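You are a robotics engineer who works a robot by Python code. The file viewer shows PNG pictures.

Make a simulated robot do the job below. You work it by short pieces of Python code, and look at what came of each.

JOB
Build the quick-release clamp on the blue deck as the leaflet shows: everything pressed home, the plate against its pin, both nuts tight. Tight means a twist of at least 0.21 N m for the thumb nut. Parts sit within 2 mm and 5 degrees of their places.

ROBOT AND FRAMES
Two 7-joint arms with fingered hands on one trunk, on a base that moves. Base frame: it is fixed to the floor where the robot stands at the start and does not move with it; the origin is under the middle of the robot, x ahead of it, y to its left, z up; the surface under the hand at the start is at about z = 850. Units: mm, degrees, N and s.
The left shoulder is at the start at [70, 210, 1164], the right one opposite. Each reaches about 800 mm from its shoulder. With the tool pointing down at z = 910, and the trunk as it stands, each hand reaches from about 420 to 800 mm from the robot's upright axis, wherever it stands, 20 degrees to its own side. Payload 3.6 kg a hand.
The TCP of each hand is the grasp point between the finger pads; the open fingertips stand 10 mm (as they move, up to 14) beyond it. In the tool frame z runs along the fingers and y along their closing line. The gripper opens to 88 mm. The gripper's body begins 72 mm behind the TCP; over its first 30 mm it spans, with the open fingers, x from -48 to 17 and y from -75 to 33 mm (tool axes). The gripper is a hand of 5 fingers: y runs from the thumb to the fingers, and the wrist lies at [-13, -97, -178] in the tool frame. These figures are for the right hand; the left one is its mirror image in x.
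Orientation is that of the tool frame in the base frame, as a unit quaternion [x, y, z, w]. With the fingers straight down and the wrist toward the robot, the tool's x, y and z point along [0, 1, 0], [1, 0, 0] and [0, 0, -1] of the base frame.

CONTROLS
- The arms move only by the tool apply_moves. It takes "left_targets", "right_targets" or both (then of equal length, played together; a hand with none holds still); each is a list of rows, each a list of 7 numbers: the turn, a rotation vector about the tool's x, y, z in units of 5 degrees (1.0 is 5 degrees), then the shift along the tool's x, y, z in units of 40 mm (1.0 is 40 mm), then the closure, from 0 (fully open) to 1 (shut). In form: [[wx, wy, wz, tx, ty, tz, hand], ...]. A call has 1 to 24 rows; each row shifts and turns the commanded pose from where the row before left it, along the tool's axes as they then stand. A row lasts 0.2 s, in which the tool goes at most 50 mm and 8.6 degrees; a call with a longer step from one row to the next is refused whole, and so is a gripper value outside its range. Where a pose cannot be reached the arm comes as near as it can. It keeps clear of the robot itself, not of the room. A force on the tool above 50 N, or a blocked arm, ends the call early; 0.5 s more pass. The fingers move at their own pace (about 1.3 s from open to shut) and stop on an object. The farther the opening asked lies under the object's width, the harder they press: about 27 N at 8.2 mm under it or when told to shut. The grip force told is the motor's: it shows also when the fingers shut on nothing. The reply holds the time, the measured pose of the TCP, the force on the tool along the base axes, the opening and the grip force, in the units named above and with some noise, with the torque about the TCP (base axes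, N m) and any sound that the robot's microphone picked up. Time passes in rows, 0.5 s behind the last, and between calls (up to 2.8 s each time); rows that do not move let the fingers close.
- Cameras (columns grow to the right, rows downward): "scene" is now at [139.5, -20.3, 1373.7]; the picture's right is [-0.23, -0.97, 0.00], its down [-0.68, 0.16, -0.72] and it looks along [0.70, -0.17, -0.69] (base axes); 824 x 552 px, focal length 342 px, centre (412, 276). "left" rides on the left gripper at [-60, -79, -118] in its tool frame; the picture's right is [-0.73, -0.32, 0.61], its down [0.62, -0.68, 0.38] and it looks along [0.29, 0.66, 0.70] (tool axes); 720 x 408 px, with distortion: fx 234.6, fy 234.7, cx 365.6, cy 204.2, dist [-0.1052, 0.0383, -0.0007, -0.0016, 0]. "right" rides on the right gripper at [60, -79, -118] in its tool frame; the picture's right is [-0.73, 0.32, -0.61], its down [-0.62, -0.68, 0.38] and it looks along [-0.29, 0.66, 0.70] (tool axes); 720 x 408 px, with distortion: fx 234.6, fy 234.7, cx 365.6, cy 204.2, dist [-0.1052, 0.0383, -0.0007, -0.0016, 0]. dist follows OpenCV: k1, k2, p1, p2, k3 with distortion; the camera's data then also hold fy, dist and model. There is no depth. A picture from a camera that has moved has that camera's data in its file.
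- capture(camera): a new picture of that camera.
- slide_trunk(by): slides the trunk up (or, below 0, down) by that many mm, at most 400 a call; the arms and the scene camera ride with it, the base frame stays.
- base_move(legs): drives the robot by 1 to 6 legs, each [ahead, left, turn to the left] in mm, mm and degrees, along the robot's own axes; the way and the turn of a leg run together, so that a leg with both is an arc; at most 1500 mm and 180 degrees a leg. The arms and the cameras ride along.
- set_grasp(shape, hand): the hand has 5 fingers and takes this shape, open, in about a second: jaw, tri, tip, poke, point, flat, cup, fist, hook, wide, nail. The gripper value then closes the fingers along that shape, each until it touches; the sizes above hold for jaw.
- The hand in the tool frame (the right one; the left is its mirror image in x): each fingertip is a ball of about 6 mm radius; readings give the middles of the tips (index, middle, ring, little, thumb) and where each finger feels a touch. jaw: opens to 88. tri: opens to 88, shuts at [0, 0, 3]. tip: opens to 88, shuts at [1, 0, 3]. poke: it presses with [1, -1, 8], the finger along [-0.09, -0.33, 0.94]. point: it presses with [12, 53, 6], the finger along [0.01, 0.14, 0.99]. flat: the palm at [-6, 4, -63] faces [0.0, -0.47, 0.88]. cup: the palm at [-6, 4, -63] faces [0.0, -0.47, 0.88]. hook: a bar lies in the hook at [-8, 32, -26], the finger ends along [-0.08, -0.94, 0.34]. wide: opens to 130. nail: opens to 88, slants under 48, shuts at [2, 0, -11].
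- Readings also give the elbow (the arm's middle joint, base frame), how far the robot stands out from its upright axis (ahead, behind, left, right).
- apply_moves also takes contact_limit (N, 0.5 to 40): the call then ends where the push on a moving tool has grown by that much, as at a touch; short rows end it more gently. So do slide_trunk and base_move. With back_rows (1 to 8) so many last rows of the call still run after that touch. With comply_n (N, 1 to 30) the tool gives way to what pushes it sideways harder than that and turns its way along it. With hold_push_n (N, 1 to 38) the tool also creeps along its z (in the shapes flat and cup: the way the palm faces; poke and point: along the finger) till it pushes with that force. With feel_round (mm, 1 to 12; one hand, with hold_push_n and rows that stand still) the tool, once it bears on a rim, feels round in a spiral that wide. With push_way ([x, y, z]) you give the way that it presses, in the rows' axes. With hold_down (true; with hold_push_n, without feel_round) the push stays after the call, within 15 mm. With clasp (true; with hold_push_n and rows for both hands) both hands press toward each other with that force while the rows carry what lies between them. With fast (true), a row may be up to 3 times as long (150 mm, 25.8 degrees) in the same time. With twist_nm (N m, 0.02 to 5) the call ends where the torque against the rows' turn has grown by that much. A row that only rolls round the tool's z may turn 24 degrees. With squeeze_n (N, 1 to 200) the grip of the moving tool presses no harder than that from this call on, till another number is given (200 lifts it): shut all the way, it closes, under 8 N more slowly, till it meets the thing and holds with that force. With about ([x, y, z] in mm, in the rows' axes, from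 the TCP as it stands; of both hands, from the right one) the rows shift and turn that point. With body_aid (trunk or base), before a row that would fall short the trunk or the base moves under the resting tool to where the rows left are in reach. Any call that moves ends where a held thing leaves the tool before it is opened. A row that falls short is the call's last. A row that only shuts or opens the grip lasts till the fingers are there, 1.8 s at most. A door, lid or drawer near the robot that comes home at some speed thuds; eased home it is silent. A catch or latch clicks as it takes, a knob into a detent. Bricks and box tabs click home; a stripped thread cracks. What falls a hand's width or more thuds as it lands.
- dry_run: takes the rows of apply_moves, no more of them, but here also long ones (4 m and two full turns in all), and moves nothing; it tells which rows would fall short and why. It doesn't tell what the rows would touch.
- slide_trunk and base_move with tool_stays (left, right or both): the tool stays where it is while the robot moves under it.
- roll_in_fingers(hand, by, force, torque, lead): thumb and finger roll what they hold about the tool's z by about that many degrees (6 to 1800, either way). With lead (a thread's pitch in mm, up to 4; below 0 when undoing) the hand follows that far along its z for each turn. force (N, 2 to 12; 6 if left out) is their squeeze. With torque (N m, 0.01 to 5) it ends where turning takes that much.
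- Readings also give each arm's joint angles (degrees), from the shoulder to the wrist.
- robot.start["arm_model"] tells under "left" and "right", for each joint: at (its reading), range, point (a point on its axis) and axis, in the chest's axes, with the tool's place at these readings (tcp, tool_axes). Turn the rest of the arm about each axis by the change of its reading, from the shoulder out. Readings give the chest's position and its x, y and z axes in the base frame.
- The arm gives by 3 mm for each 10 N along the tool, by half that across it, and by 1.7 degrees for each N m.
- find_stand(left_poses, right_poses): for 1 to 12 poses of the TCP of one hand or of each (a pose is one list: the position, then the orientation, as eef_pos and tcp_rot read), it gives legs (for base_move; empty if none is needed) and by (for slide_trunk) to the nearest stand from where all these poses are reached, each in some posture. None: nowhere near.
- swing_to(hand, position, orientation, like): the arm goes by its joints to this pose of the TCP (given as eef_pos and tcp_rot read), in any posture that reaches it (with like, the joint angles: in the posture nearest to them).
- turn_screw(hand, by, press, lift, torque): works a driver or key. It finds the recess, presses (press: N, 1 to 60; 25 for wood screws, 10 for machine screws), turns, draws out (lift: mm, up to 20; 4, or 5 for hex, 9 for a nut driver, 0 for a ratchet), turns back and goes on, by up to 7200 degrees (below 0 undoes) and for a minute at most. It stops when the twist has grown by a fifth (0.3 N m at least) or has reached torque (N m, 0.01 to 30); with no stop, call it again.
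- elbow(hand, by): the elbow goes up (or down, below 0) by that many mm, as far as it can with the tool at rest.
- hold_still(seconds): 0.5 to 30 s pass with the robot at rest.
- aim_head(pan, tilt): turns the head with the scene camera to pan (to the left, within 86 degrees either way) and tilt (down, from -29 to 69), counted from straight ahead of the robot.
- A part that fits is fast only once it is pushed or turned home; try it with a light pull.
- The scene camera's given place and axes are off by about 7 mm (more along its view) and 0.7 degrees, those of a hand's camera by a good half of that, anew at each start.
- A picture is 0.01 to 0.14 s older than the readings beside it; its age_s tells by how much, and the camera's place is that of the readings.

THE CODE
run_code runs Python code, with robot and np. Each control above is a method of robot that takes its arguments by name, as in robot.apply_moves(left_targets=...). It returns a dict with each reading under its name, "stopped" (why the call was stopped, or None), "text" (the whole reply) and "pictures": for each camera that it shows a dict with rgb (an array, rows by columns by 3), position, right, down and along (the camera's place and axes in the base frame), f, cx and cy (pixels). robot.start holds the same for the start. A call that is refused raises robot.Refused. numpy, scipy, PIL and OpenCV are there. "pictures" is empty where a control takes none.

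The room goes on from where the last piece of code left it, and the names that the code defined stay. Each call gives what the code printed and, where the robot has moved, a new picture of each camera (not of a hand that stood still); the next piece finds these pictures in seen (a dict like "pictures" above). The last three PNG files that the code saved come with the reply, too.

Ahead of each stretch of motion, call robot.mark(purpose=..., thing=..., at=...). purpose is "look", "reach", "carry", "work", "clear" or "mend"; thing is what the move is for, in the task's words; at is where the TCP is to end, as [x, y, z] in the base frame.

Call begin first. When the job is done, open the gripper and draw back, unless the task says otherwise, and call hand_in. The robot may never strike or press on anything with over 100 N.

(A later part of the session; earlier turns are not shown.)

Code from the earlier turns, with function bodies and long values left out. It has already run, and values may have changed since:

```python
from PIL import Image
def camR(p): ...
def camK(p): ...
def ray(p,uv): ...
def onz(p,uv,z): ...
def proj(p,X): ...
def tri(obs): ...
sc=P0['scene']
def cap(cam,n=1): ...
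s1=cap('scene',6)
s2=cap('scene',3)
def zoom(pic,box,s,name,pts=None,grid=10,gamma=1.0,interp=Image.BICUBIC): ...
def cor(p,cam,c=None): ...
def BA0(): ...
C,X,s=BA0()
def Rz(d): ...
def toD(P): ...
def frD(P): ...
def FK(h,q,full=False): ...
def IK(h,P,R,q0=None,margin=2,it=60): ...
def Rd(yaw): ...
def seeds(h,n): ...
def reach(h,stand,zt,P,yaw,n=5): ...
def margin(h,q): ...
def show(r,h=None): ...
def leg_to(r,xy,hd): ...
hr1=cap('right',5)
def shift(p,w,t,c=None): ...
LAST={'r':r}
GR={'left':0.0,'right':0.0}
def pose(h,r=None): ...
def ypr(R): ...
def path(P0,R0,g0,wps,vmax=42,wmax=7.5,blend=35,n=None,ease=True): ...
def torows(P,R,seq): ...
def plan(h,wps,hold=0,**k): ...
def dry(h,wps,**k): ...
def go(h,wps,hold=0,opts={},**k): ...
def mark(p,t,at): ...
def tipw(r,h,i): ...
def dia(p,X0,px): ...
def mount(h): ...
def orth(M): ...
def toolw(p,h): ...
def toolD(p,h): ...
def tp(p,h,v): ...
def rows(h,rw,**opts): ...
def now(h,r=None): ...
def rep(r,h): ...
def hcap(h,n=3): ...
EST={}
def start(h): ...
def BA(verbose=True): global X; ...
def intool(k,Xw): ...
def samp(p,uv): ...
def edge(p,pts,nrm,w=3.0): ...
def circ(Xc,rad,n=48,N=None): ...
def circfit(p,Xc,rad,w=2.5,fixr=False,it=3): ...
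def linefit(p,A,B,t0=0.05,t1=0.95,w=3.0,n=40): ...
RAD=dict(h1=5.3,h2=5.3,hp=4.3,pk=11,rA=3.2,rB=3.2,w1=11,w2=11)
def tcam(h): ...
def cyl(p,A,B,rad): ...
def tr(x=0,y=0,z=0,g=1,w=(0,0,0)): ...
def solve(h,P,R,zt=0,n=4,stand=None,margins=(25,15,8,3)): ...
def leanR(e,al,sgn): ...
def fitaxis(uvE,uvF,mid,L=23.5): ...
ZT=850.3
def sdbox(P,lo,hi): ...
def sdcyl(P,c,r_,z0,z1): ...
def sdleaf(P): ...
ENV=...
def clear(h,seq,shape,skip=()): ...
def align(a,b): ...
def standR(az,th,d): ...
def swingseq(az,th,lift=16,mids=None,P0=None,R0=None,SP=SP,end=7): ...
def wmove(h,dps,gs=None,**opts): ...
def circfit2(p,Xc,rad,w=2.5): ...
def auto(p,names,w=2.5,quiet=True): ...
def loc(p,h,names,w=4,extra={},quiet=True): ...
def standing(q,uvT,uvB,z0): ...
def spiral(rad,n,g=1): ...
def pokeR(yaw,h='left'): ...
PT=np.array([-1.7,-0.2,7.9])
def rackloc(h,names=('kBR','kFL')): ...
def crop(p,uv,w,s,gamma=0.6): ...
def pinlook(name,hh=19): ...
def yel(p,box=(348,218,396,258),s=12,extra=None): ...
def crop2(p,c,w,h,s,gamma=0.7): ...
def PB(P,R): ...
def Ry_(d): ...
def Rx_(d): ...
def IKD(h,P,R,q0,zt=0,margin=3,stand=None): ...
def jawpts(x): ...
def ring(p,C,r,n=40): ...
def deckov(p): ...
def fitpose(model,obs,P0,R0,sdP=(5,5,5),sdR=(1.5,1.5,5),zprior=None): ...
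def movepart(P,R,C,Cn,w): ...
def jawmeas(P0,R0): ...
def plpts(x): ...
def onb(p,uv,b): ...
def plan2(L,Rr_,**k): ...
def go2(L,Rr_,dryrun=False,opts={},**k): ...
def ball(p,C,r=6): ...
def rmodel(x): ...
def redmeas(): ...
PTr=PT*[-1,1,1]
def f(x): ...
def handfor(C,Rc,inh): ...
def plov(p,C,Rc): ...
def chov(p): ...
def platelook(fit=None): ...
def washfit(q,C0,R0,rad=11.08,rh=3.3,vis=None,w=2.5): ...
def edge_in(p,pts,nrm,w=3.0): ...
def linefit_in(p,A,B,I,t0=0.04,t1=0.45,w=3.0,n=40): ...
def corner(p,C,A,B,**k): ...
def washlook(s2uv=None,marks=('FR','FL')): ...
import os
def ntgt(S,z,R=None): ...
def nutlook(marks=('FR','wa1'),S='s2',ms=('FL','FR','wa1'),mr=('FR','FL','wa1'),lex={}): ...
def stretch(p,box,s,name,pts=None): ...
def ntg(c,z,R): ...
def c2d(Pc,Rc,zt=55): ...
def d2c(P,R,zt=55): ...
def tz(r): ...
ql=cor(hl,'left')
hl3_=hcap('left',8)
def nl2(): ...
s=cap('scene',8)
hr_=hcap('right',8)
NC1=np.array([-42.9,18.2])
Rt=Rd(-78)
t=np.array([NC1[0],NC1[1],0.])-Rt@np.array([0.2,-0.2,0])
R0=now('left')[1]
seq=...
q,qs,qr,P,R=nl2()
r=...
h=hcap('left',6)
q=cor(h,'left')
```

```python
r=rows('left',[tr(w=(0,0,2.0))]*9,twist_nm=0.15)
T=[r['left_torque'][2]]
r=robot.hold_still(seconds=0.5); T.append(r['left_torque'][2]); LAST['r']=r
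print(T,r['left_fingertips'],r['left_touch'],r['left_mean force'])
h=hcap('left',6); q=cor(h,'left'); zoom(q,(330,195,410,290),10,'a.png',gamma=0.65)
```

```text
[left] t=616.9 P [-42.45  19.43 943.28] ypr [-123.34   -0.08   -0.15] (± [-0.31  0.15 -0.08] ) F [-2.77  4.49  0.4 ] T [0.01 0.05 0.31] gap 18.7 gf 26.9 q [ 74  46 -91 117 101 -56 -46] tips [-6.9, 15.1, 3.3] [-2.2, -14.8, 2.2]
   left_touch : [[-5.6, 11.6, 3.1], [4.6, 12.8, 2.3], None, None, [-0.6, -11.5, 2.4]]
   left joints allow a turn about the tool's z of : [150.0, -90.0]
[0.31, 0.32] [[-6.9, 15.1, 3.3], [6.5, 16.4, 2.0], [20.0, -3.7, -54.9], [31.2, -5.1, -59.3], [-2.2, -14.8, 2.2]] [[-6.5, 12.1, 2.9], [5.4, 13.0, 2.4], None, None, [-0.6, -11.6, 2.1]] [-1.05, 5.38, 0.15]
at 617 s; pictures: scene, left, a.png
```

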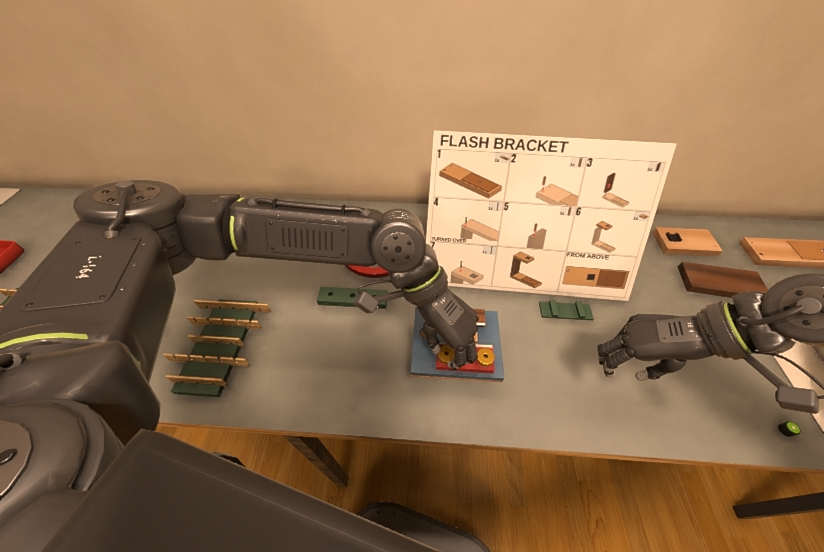

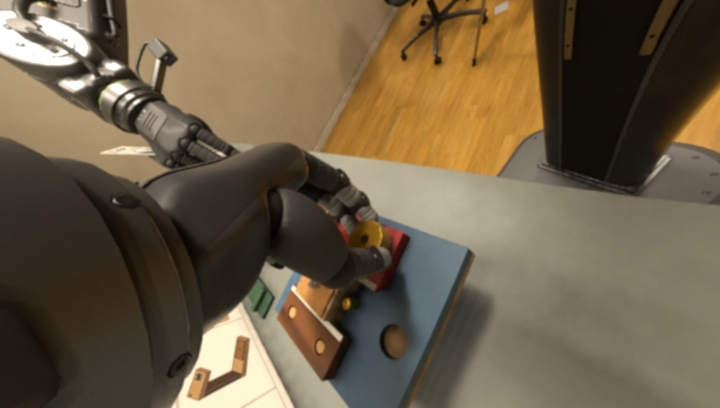

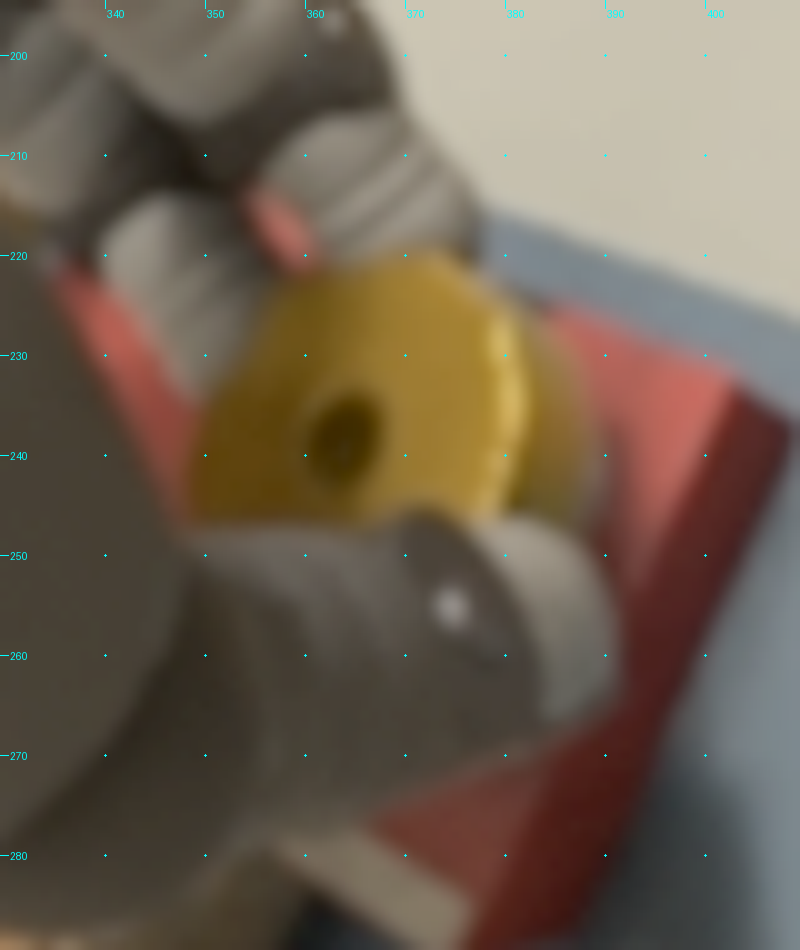

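```python
mark('clear','thumb nut',[50,175,965])
r=rows('left',[tr(g=0.57)])
LV=np.array([-87.4,-527.8,864.5]); Rv=Rd(38)
print(PT,PTr)
L=[(np.array([-42.5,19,978.]),Rd(-119),0.55),(np.array([0,100,985.]),Rd(-100),0.4),(np.array([45,180,968.]),Rd(-84),0.3)]
Rr=[(np.array([-70,-330,970.]),Rd(64),0.62),(np.array([-86,-500,940.]),Rd(42),0.58),(np.array([LV[0],LV[1],900.]),Rv,0.58)]
d,sl,sr=go2(L,Rr,dryrun=True,blend=18); clear('left',sl,'tri'); clear('right',sr,'tri'); print(np.round([s_[0] for s_ in sl[:4]]))
print(solve('right',[LV[0],LV[1],862],Rv,zt=55))
```

```text
[left] t=619.4 P [-43.35  19.21 943.17] ypr [-123.44   -0.08   -0.37] (± [ 0.43 -0.56  0.63] ) F [ 0.3  -0.74  0.1 ] T [-0.04 -0.01 -0.02] gap 38.4 gf 0.0 q [ 74  46 -91 117 101 -56 -46] tips [-8.0, 23.1, 2.7] [-0.3, -26.8, 1.3]
   left_mean force : [-0.07, 1.16, 0.17]
   right_mean force : [-0.04, 0.01, -0.07]
   left joints allow a turn about the tool's z of : [150.0, -90.0]
[-1.7 -0.2  7.9] [ 1.7 -0.2  7.9]
9 every row is in reach
left fingertips at the last pose, as now bent (base frame): [[922.0, 190.0, 966.0], [935.0, 185.0, 966.0], [957.0, 211.0, 1016.0], [967.0, 209.0, 1022.0], [942.0, 236.0, 967.0]]
right fingertips at the last pose, as now bent (base frame): [[565.0, -380.0, 898.0], [569.0, -395.0, 898.0], [548.0, -414.0, 948.0], [549.0, -424.0, 953.0], [527.0, -398.0, 899.0]]
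clearance {'s1': (14.1, 0, (0, -11, 2))}
clearance {'leaf2': (-15.9, 8, (-11, -64, -134))}
[[-43.  19. 959.]
 [-38.  28. 978.]
 [-27.  49. 981.]
 [-15.  72. 983.]]
(25, array([  85.54,   74.25, -122.  ,   68.25,  -29.77,   47.34,   88.1 ]), np.float64(528.2058751068182))
at 619 s; pictures: scene, left
```

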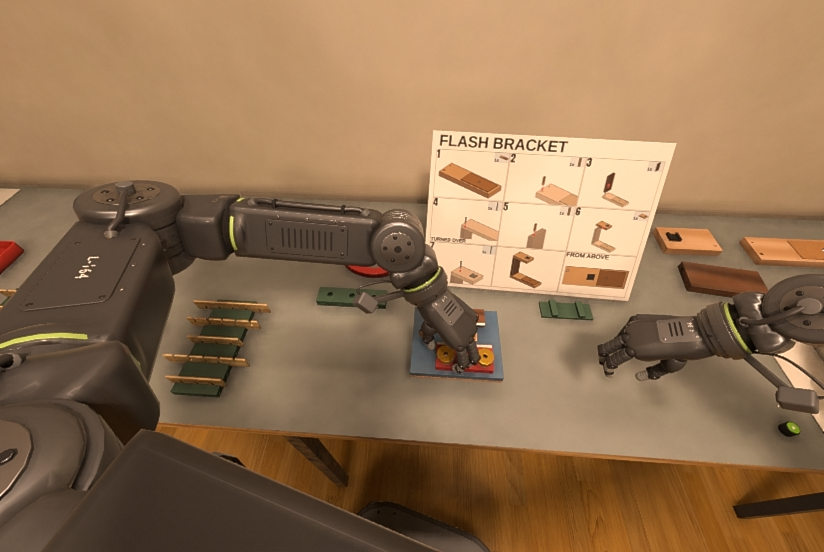

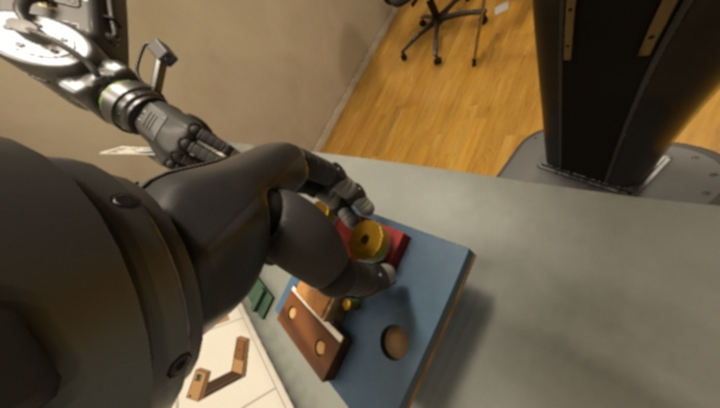

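```python
scq=cor(sc,'scene'); s1q=cor(s1,'scene'); s2q=cor(s2,'scene')
print(toD(scq['position']),toD(s1q['position']),toD(s2q['position']))
# leaflet corners read from the enlarged first pictures
print('BL front',toD(onz(scq,(560+103/6-.5,130+1025/6-.5),ZT)),toD(onz(s1q,(480+122/7-.5,180+1102/7-.5),ZT)))
print('BR front',toD(onz(scq,(560+1478/6-.5,130+1163/6-.5),ZT)),toD(onz(s1q,(480+1388/7-.5,180+995/7-.5),ZT)))
print('back foot',toD(onz(scq,(560+5/6-.5,130+677/6-.5),ZT)))
hq=cor(hr1,'right'); print(toD(hq['position'])); Image.fromarray(hr1['rgb']).resize((1440,816),Image.BICUBIC).save('a.png')
zoom(ql if False else qs,(700,250,824,470),5,'b.png',gamma=0.8)
zoom(hist_n1[0],(0,0,720,408),2,'c.png',grid=0) if False else zoom(cor(hl3_,'left') if False else q,(80,100,260,200),7,'c.png',gamma=0.8)
```

```text
[-610.21 -331.73 1375.3 ] [-602.58 -353.58 1388.54] [-642.52 -310.34 1349.65]
BL front [ -99.74 -589.55  850.3 ] [-100.23 -587.2   850.3 ]
BR front [  -88.84 -1014.09   850.3 ] [  -90.23 -1012.43   850.3 ]
back foot [  88.86 -583.39  850.3 ]
[ -22.36 -200.63 1290.05]
at 619 s; pictures: a.png, b.png, c.png
```

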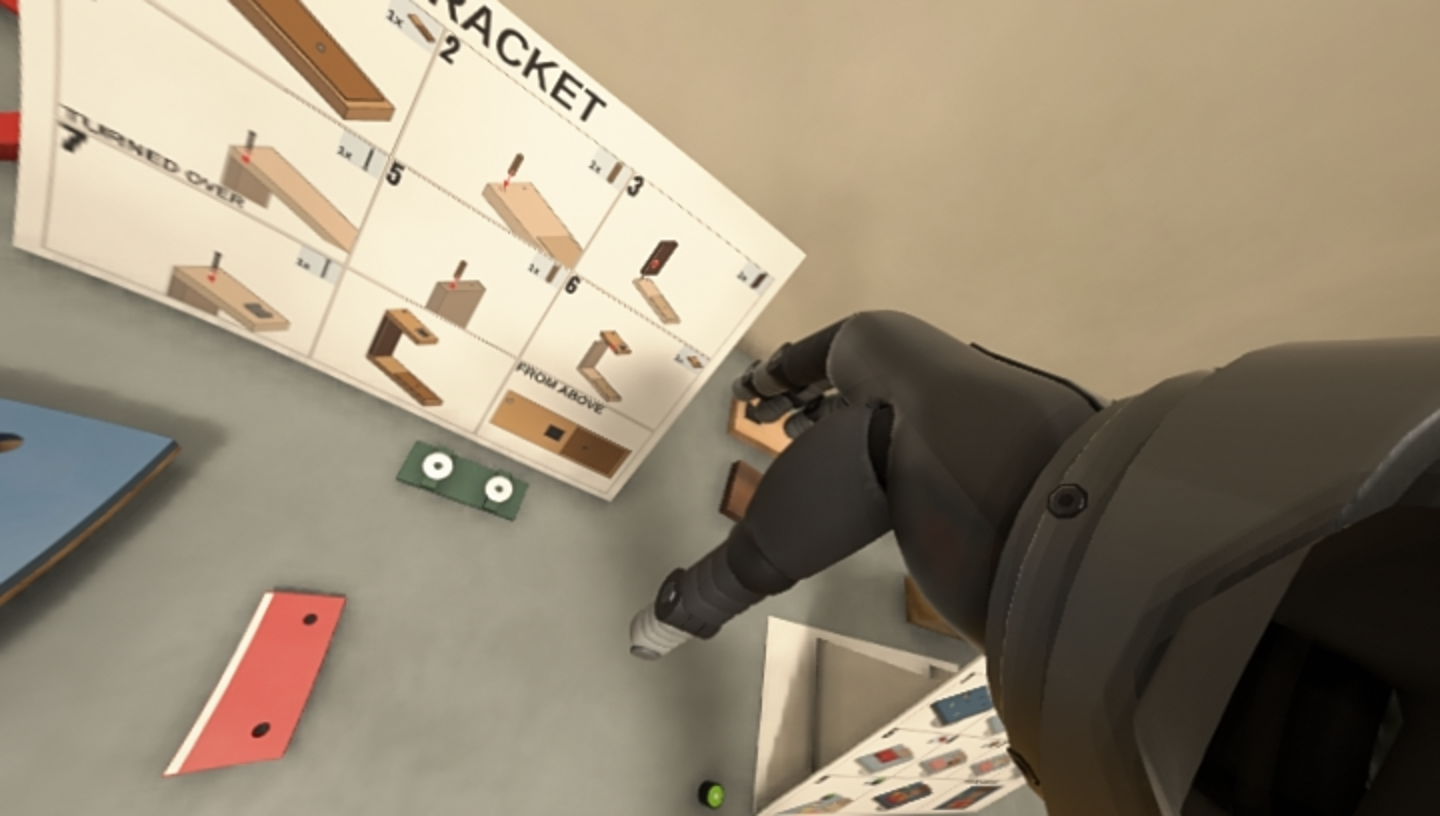

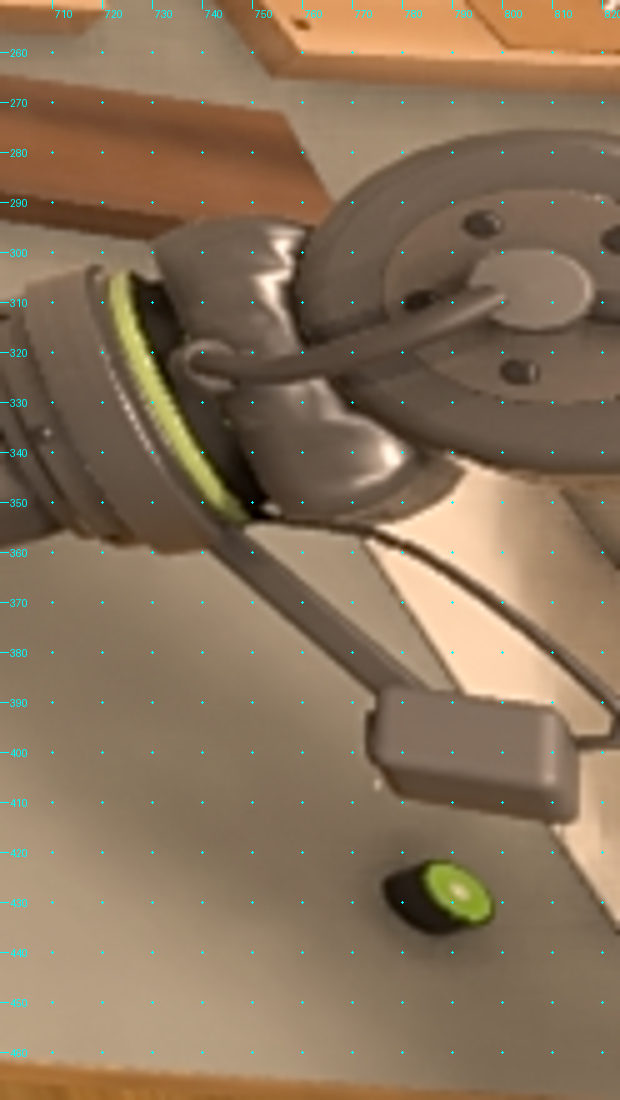

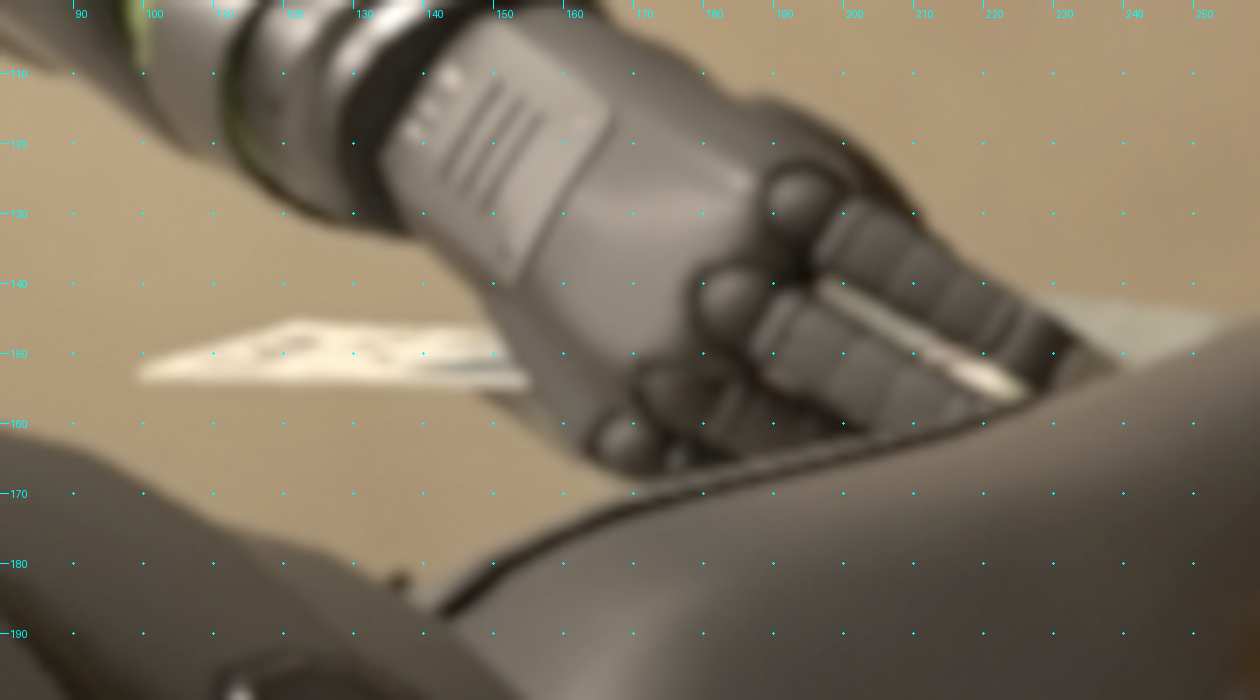

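```python
o_,d_=None,None
for p_,uv in ((scq,(560+293/6-.5,130+77/6-.5)),(s1q,(480+97/7-.5,180+98/7-.5))):
    A=toD(onz(p_,uv,1200)); B=toD(onz(p_,uv,900)); t_=(-585-A[1])/(B[1]-A[1]); print(A+t_*(B-A))
TLc=A+t_*(B-A); e_=np.array([TLc[0]+100,TLc[2]-ZT]); e_/=np.linalg.norm(e_); print(np.degrees(np.arctan2(e_[0],e_[1])))
def leaf2(Pw):
    d1=-( (Pw[:,0]+100)*e_[1]-(Pw[:,2]-ZT)*e_[0]); d2=Pw[:,1]+582
    return np.where((d1>0)&(d2>0),np.hypot(d1,d2),np.maximum(d1,d2))
ENV['leaf2']=leaf2
clear('right',sr+[(np.array([LV[0],LV[1],861]),Rv,0.6)],'tri',skip=('table',))
```

```text
[  52.38 -585.   1112.22]
[  51.94 -585.   1113.45]
30.001313766803495
clearance {'leaf2': (20.0, 9, (-33, -2, -38))}
at 619 s; pictures: none, as the robot has not moved
```

```python
mark('reach','level',[LV[0],LV[1],862])
r=go2(L,Rr,blend=18)
hv=hcap('right',8); qv,=(cor(hv,'right'),); PV,RV=toolD(hv,'right')
s=cap('scene',8); qs=loc(s,'scene',['FL','FR','BL','BR','pk'],w=2.5)[0]
uv=np.ravel(proj(qv,frD(LV))); zoom(qv,(uv[0]-30,uv[1]-30,uv[0]+30,uv[1]+30),14,'a.png',gamma=0.7,pts=cyl(qv,frD([LV[0],LV[1],ZT]),frD(LV),10))
uv=np.ravel(proj(qs,frD(LV))); zoom(qs,(uv[0]-25,uv[1]-20,uv[0]+25,uv[1]+20),16,'b.png',gamma=0.7,pts=cyl(qs,frD([LV[0],LV[1],ZT]),frD(LV),10))
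zoom(qs,(405,295,515,390),10,'c.png',gamma=0.8)
```

```text
[left] t=622.5 P [ 47.17 178.38 967.77] ypr [-84.32   0.02   0.27] (± [ 0.38 -0.6   1.03] ) F [-0.06 -0.13 -0.1 ] T [-0.03 -0.01  0.01] gap 61.2 gf 0.1 q [ 74  77 -87 119 101 -48 -37] tips [-7.0, 37.4, 3.3] [0.4, -37.7, 3.1]
[right] t=622.5 P [ -87.82 -525.61  901.62] ypr [37.77  0.31  0.04] (± [ 0.15 -0.22  0.38] ) F [ 1.06  0.32 -0.2 ] T [-0.02  0.01 -0.02] gap 36.5 gf 0.1 q [  90   78 -120   73  -39   50   96] tips [7.2, 24.9, 3.0] [-0.7, -24.9, 1.8]
   left joints allow a turn about the tool's z of : [110.0, -80.0]
   right joints allow a turn about the tool's z of : [30.0, -40.0]
fail BR
fail BR
loc ['FL', 'FR', 'BL', 'pk'] shift [-0.03  0.07  0.16] res 0.10
at 622 s; pictures: scene, right, left, a.png, b.png, c.png
```

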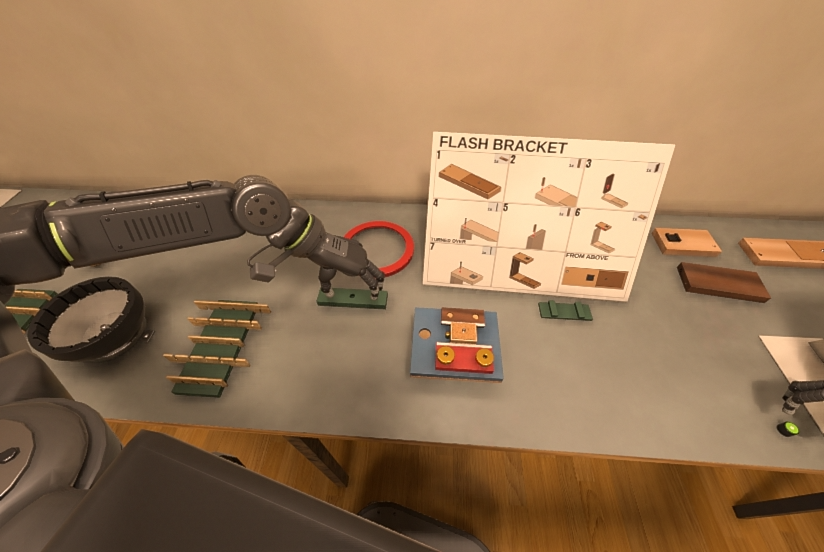

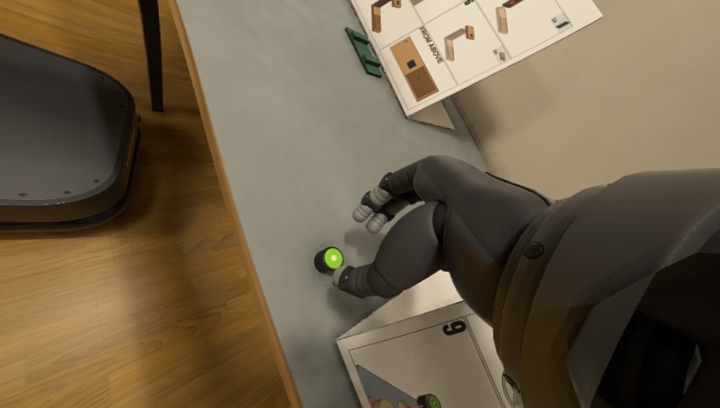

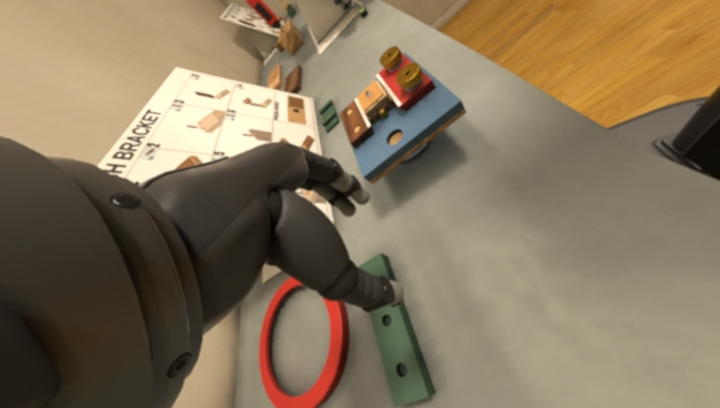

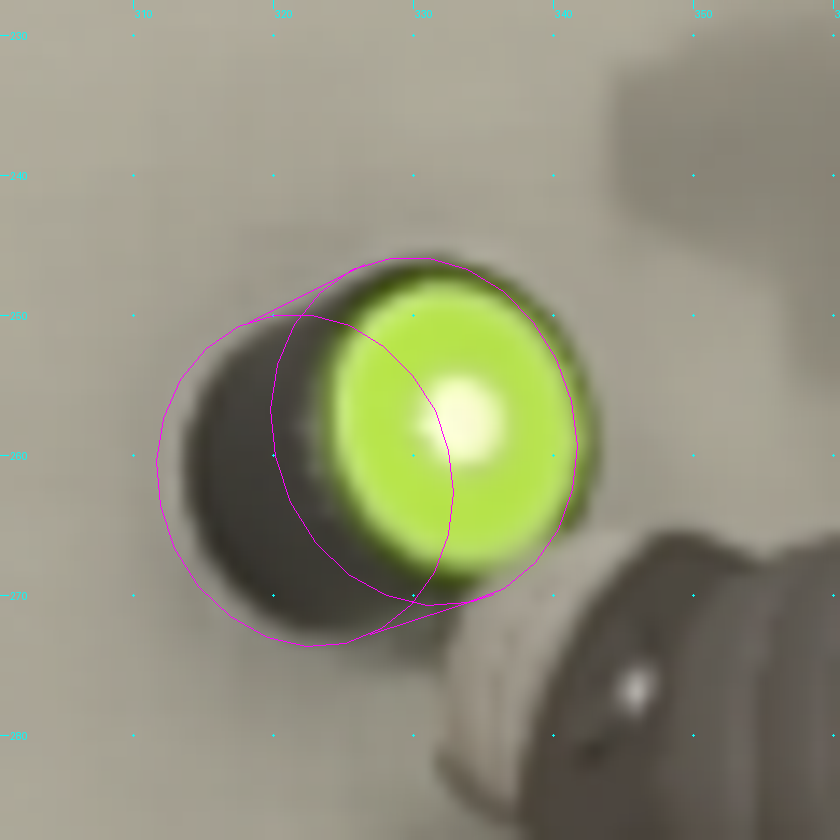

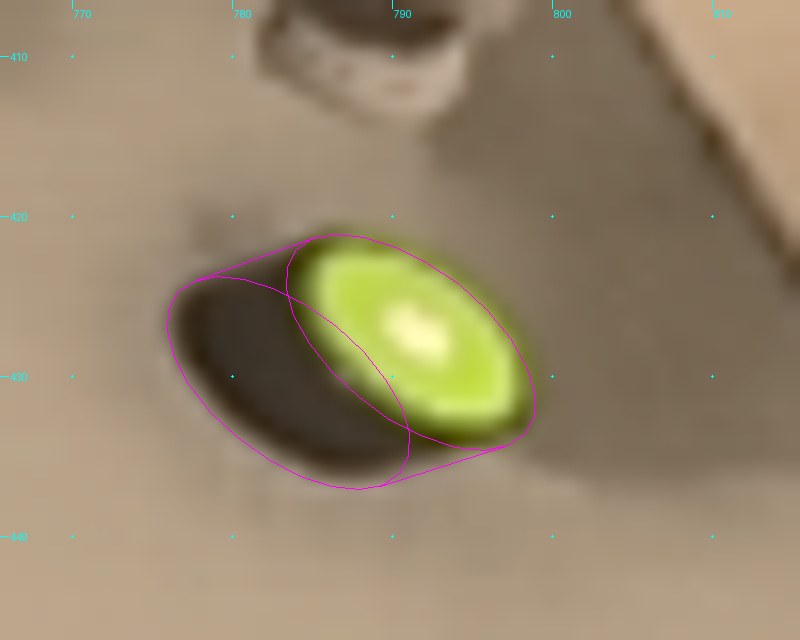

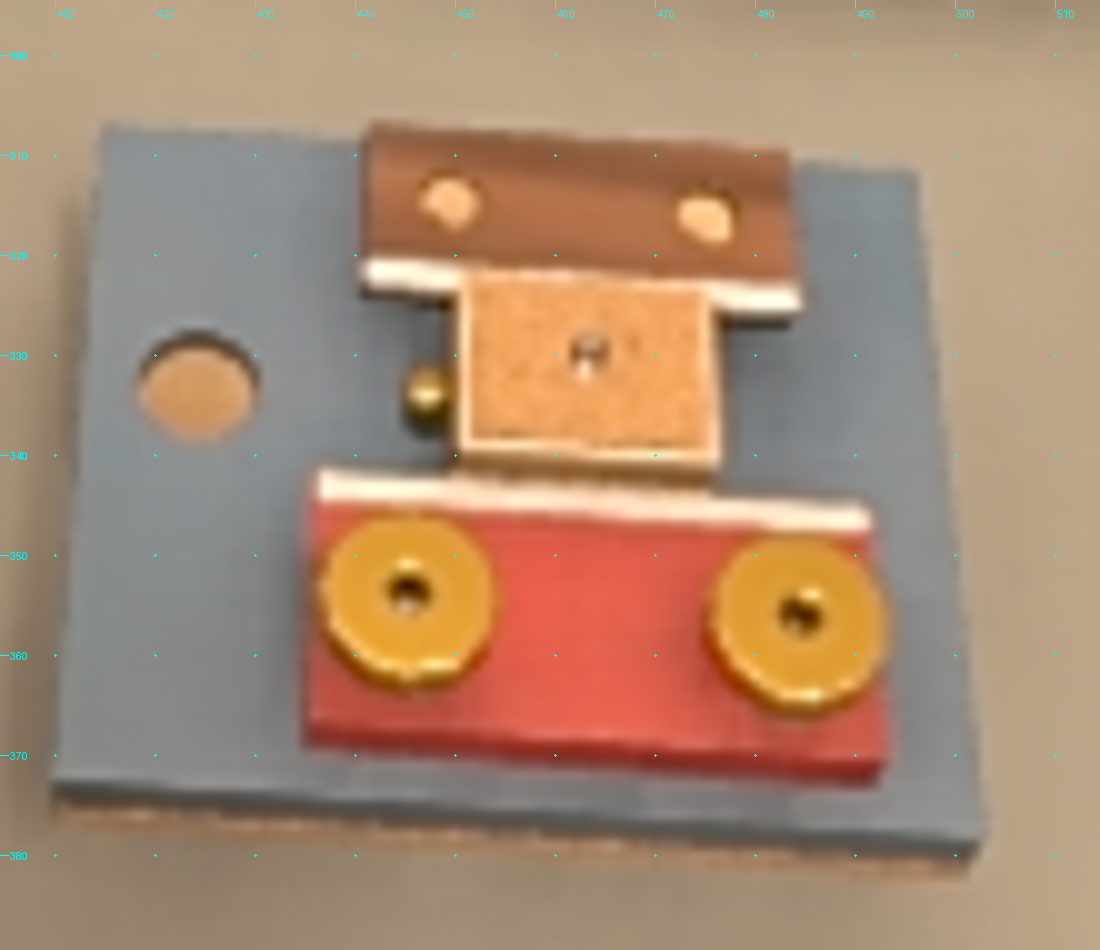

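```python
ob=[]
for p_,uv0 in ((qv,(333.1,257.8)),(qs,(791.4,427.4))):
    uv,Xc,r_,e=circfit(p_,onz(p_,uv0,865),8.3,1.5); print(uv,toD(Xc),r_,e); ob.append((p_,uv))
res=tri(ob); LG=toD(res[0]); print(LG,res[1], RV.T@(LG-PV))
# silhouette fit of the black body in the hand picture
def bodyfit(p,C,h=14.0,rad=9.9):
    C=np.array(C,float)
    def sil(x):
        top=proj(p,circ(frD([x[0],x[1],x[2]]),x[4])); bot=proj(p,circ(frD([x[0],x[1],x[2]-x[3]]),x[4]))
        return top,bot
    return sil(np.r_[C,h,rad])
t_,b_=bodyfit(qv,LG-[0,0,0.6],13.8,9.8)
zoom(qv,(303,232,363,292),14,'a.png',gamma=0.7,pts=[np.vstack([t_,t_[:1]]),np.vstack([b_,b_[:1]])])
```

```text
[333.14 257.77] [ -85.82 -528.14  865.  ] 8.068597207061163 0.09153372723345196
[791.39 427.51] [ -87.07 -528.02  865.  ] 8.05383004579994 0.1057515091694491
[ -86.68 -528.03  865.39] [array([-0.7,  0.1]), array([ 0.1, -0.3])] [-2.63 -0.39 36.23]
at 622 s; pictures: a.png
```

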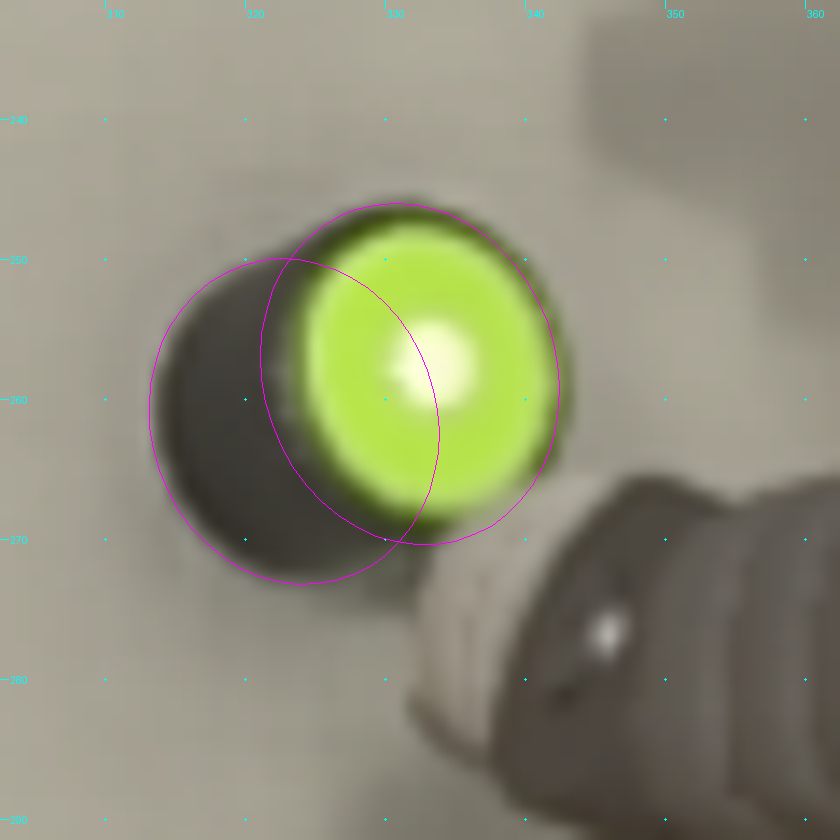

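```python
LG=np.array([-86.0,-528.1,865.2])
t=LG-Rv@np.array([-0.8,-0.3,0]); t[2]=865.2
EST['right']=(PV,now('right')[1])
r=go('right',[(np.r_[t[:2],882],Rv,0.6),(t,Rv,0.63)],vmax=13,blend=5)
hv2=hcap('right',8); qv2=cor(hv2,'right'); PV2,RV2=toolD(hv2,'right')
uv,Xc,r_,e=circfit(qv2,frD(LG),8.05,2.5); print(uv,toD(Xc),r_,e,RV2.T@(toD(Xc)-PV2))
print(toD(tri([(qv,(333.14,257.77)),(qv2,uv)])[0]))
zoom(qv2,(320,205,400,285),10,'a.png',gamma=0.7,pts=[ring(qv2,Xc,r_)])
```

```text
[right] t=623.7 P [ -86.81 -527.87  864.1 ] ypr [37.83 -0.05 -0.07] (± [ 0.28 -0.51  1.  ] ) F [-0.31 -1.1   0.5 ] T [-0.01 -0.03  0.  ] gap 33.6 gf 0.0 q [  82   75 -118   68  -31   47   88] tips [7.0, 22.1, 2.4] [0.5, -22.8, 2.2]
   right joints allow a turn about the tool's z of : [30.0, -40.0]
[358.67 244.3 ] [ -86.39 -528.6   865.2 ] 8.042012924551367 0.07373688440973075 [-0.83 -0.12 -1.1 ]
[ -84.21 -528.32  862.57]
at 624 s; pictures: scene, right, a.png
```

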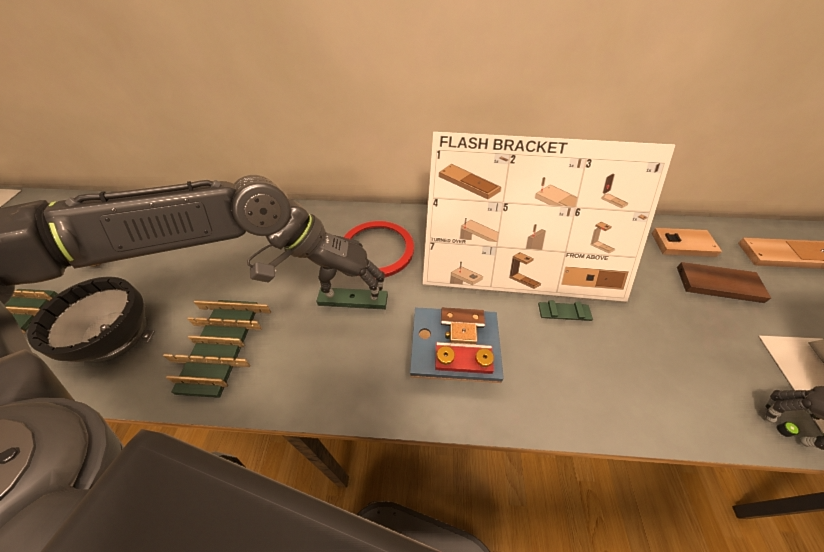

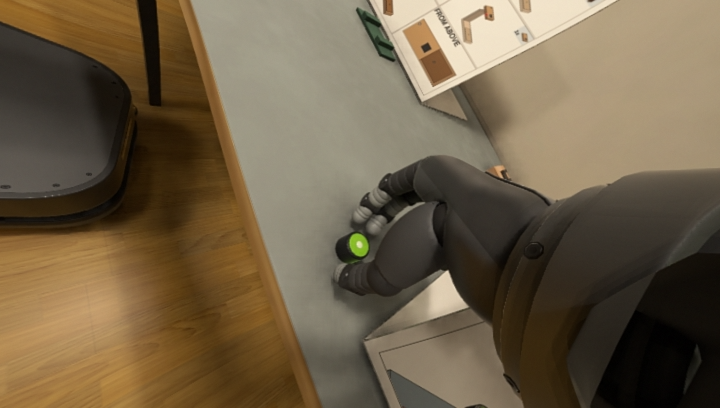

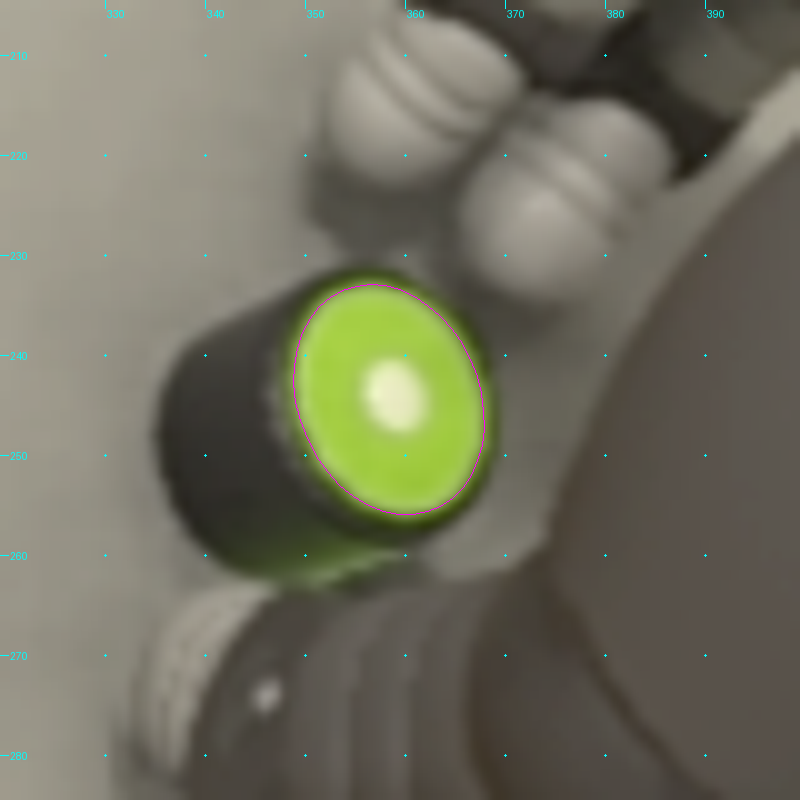

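```python
r=rows('right',[tr(g=1)],squeeze_n=5)
def levfit(C0=None):
    h=hcap('right',8); q=cor(h,'right'); P,R=toolD(h,'right')
    uv,Xc,r_,e=circfit(q,frD(P+R@LinH),8.05,2.5); print(uv,r_,e,R.T@(toD(Xc)-P)); return q,P,R,Xc,r_
LinH=np.array([-0.83,-0.12,-1.1])
q,P,R,Xc,r_=levfit(); zoom(q,(320,205,400,285),10,'a.png',gamma=0.7,pts=[ring(q,Xc,r_)])
if r['right_finger_gap']>8:
    mark('carry','level',[6.6,53,938])
    r=wmove('right',[[0,0,6],[0,0,18]])
    q,P,R,Xc,r_=levfit(); zoom(q,(320,205,400,285),10,'b.png',gamma=0.7,pts=[ring(q,Xc,r_)]+cyl(q,Xc-[0,0,14.5],Xc-[0,0,0.5],9.9))
```

```text
[right] t=625.1 P [ -86.13 -528.17  864.41] ypr [37.86 -0.04 -0.13] (± [ 0.66 -0.44  0.99] ) F [0.19 0.07 0.  ] T [0.02 0.01 0.01] gap 14.2 gf 4.8 q [  82   74 -118   68  -31   47   88] tips [7.1, 13.2, 3.6] [0.0, -13.7, 1.6]
   left_mean force : [0.08, -0.08, 0.28]
   right_mean force : [-0.26, 0.02, 0.16]
   right_touch : [[6.7, 8.7, 2.5], [-4.9, 8.1, 2.9], None, None, [0.3, -8.8, 1.8]]
   right joints allow a turn about the tool's z of : [30.0, -40.0]
[358.63 242.2 ] 7.930863221574819 0.1174611093604297 [-0.17  1.22 -1.1 ]
[right] t=626.1 P [ -87.05 -528.3   882.54] ypr [37.78 -0.03 -0.18] (± [-0.01 -0.4   1.06] ) F [-0.82  0.43 -0.2 ] T [0.   0.   0.02] gap 13.2 gf 5.3 q [  86   76 -118   70  -34   48   92] tips [7.2, 12.2, 3.5] [-0.1, -15.4, 1.6]
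   right_touch : [[5.9, 8.4, 3.4], [-5.5, 7.3, 2.8], None, None, [-0.6, -10.3, 2.2]]
   right joints allow a turn about the tool's z of : [30.0, -40.0]
[357.82 242.99] 7.915682927438696 0.14584437928909755 [ 0.16  0.29 -1.1 ]
at 626 s; pictures: scene, right, a.png, b.png
```

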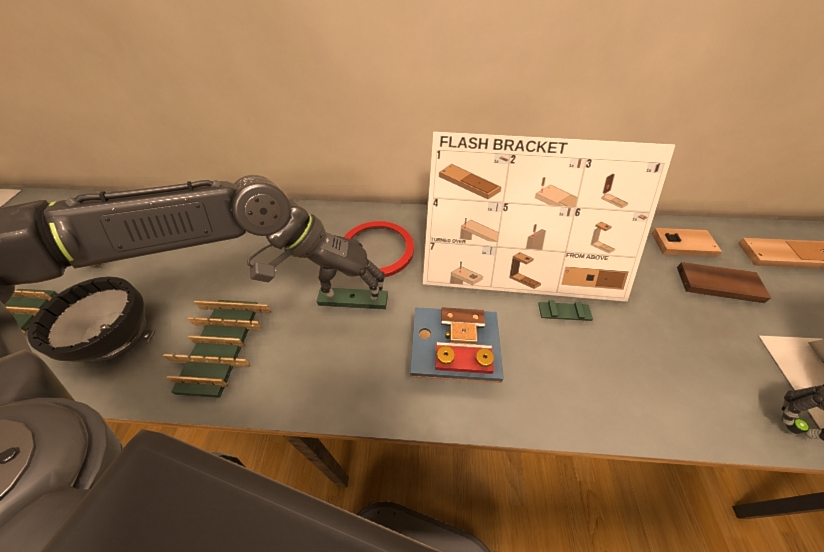

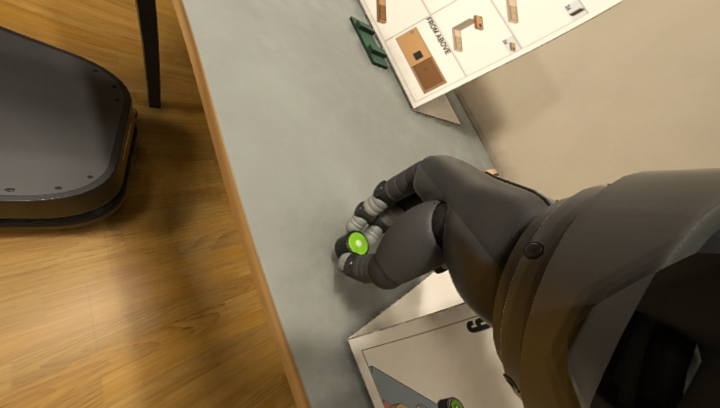

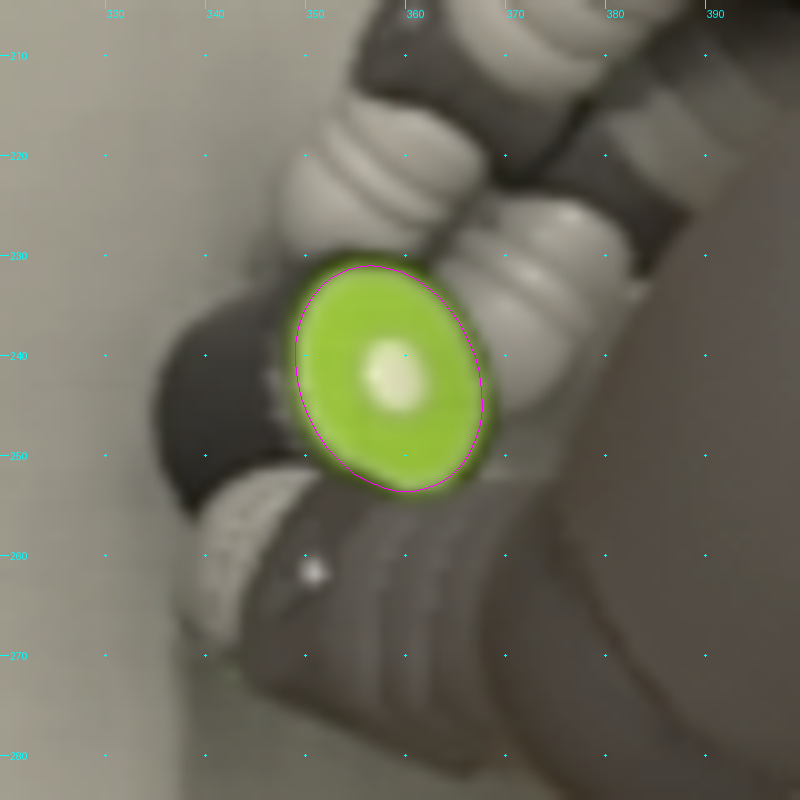

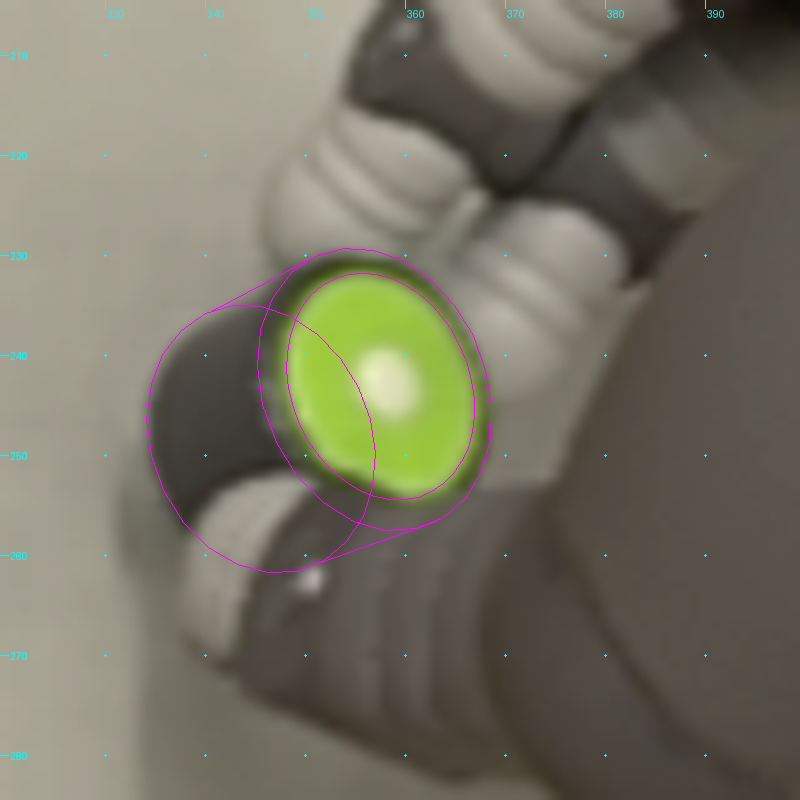

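```python
LinH=np.array([0.16,0.29,-1.1]); Rp=Rd(84); PK=toD(X['pk']); print(PK)
tgt=PK-Rp@np.r_[LinH[:2],0]; tgt[2]=936.5
wp=[(np.array([-84,-505,930.]),Rd(40),1),(np.array([-55,-300,985.]),Rd(62),1),(np.array([-5,0,990.]),Rd(82),1),(tgt+[0,-3,30],Rp,1),(tgt,Rp,1)]
d=dry('right',wp,vmax=40,blend=22); rw,seq=plan('right',wp,vmax=40,blend=22); clear('right',seq,'tri'); print(np.round([s_[0] for s_ in seq[-6:]]))
def levlook(ms=('FL','BL','n2'),mr=('FL','BL','n2'),ml=('FL','BL','n2')):
    h=hcap('right',8); s=cap('scene',8); hl_=hcap('left',8)
    q,P,R=loc(h,'right',list(mr),w=4); qs=loc(s,'scene',list(ms),w=2.5)[0]; ql=loc(hl_,'left',list(ml),w=3)[0]
    C=P+R@LinH; out=[]
    for p_,w_ in ((q,2.5),(qs,1.5),(ql,1.8)):
        uv,Xc,r_,e=circfit(p_,frD(C),8.0,w_,fixr=True); out.append((p_,uv)); print('  top',toD(Xc),uv,round(e,2))
    print('hand',P,ypr(R),'model',C,'tri',toD(tri(out)[0]),'pocket',PK)
    ims=[]
    for p_,w_,k in ((q,35,8),(qs,20,14),(ql,28,10)):
        uv=np.ravel(proj(p_,frD(C-[0,0,9]))); bx=(uv[0]-w_,uv[1]-w_,uv[0]+w_,uv[1]+w_)
        zoom(p_,bx,k,'t.png',gamma=0.65,pts=cyl(p_,frD(C-[0,0,14.5]),frD(C-[0,0,0.5]),9.9)+[ring(p_,X['pk'],10.25)]); a_=Image.open('t.png').copy()
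        zoom(p_,bx,k,'t.png',gamma=0.65); ims.append((a_,Image.open('t.png').copy()))
    W_=Image.new('RGB',(560*3,1120))
    for i,(a_,b_) in enumerate(ims): W_.paste(a_,(560*i,0)); W_.paste(b_,(560*i,560))
    os.remove('t.png'); W_.save('a.png')
    return q,qs,ql,P,R
X['n2']=frD([-42.9,18.2,944.6]); RAD['n2']=13.8
if 'every row is in reach' in d['text']:
    mark('carry','level',tgt)
    r=go('right',wp,vmax=40,blend=22)
    q,qs,ql,P,R=levlook()
```

```text
[  6.62  53.04 917.45]
18 rows
every row is in reach
right fingertips at the last pose, as now bent (base frame): [[850.0, 124.0, 932.0], [861.0, 117.0, 933.0], [866.0, 96.0, 989.0], [875.0, 92.0, 994.0], [843.0, 97.0, 934.0]]
clearance {'deck': (10.2, 17, (0, -11, 2))}
[[-19. -85. 989.]
 [-13. -46. 989.]
 [ -6.  -8. 989.]
 [  1.  27. 977.]
 [  7.  51. 954.]
 [  7.  53. 936.]]
[right] t=630.2 P [  5.95  55.25 936.98] ypr [84.15  0.13  0.32] (± [-0.49 -0.12  0.32] ) F [-0.43 -0.28 -1.  ] T [0.01 0.05 0.02] gap 13.2 gf 5.1 q [  95   13 -115   98  -71   30  153] tips [7.2, 12.2, 3.5] [-0.3, -14.2, 2.0]
   right_touch : [[5.2, 8.6, 3.2], [-5.2, 8.6, 3.2], None, None, [-0.1, -10.0, 1.9]]
   right joints allow a turn about the tool's z of : [10.0, -80.0]
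fail BL
fail BL
loc ['FL', 'n2'] shift [-1.4  -0.54 -0.1 ] res 0.30
fail BL
fail BL
loc ['FL', 'n2'] shift [ 0.16 -0.06  0.13] res 0.14
loc ['FL', 'BL', 'n2'] shift [-0.21 -0.24  0.24] res 0.16
  top [  4.7   55.21 937.93] [358.28 243.  ] 0.23
  top [  4.51  55.2  937.93] [423.93 327.55] 0.1
  top [  5.12  55.21 937.93] [385.88 124.49] 0.04
hand [  4.47  54.71 936.83] [84.13  0.16  0.34] model [  4.35  55.02 937.93] tri [  4.85  55.22 937.8 ] pocket [  6.62  53.04 917.45]
at 630 s; pictures: scene, right, a.png
```

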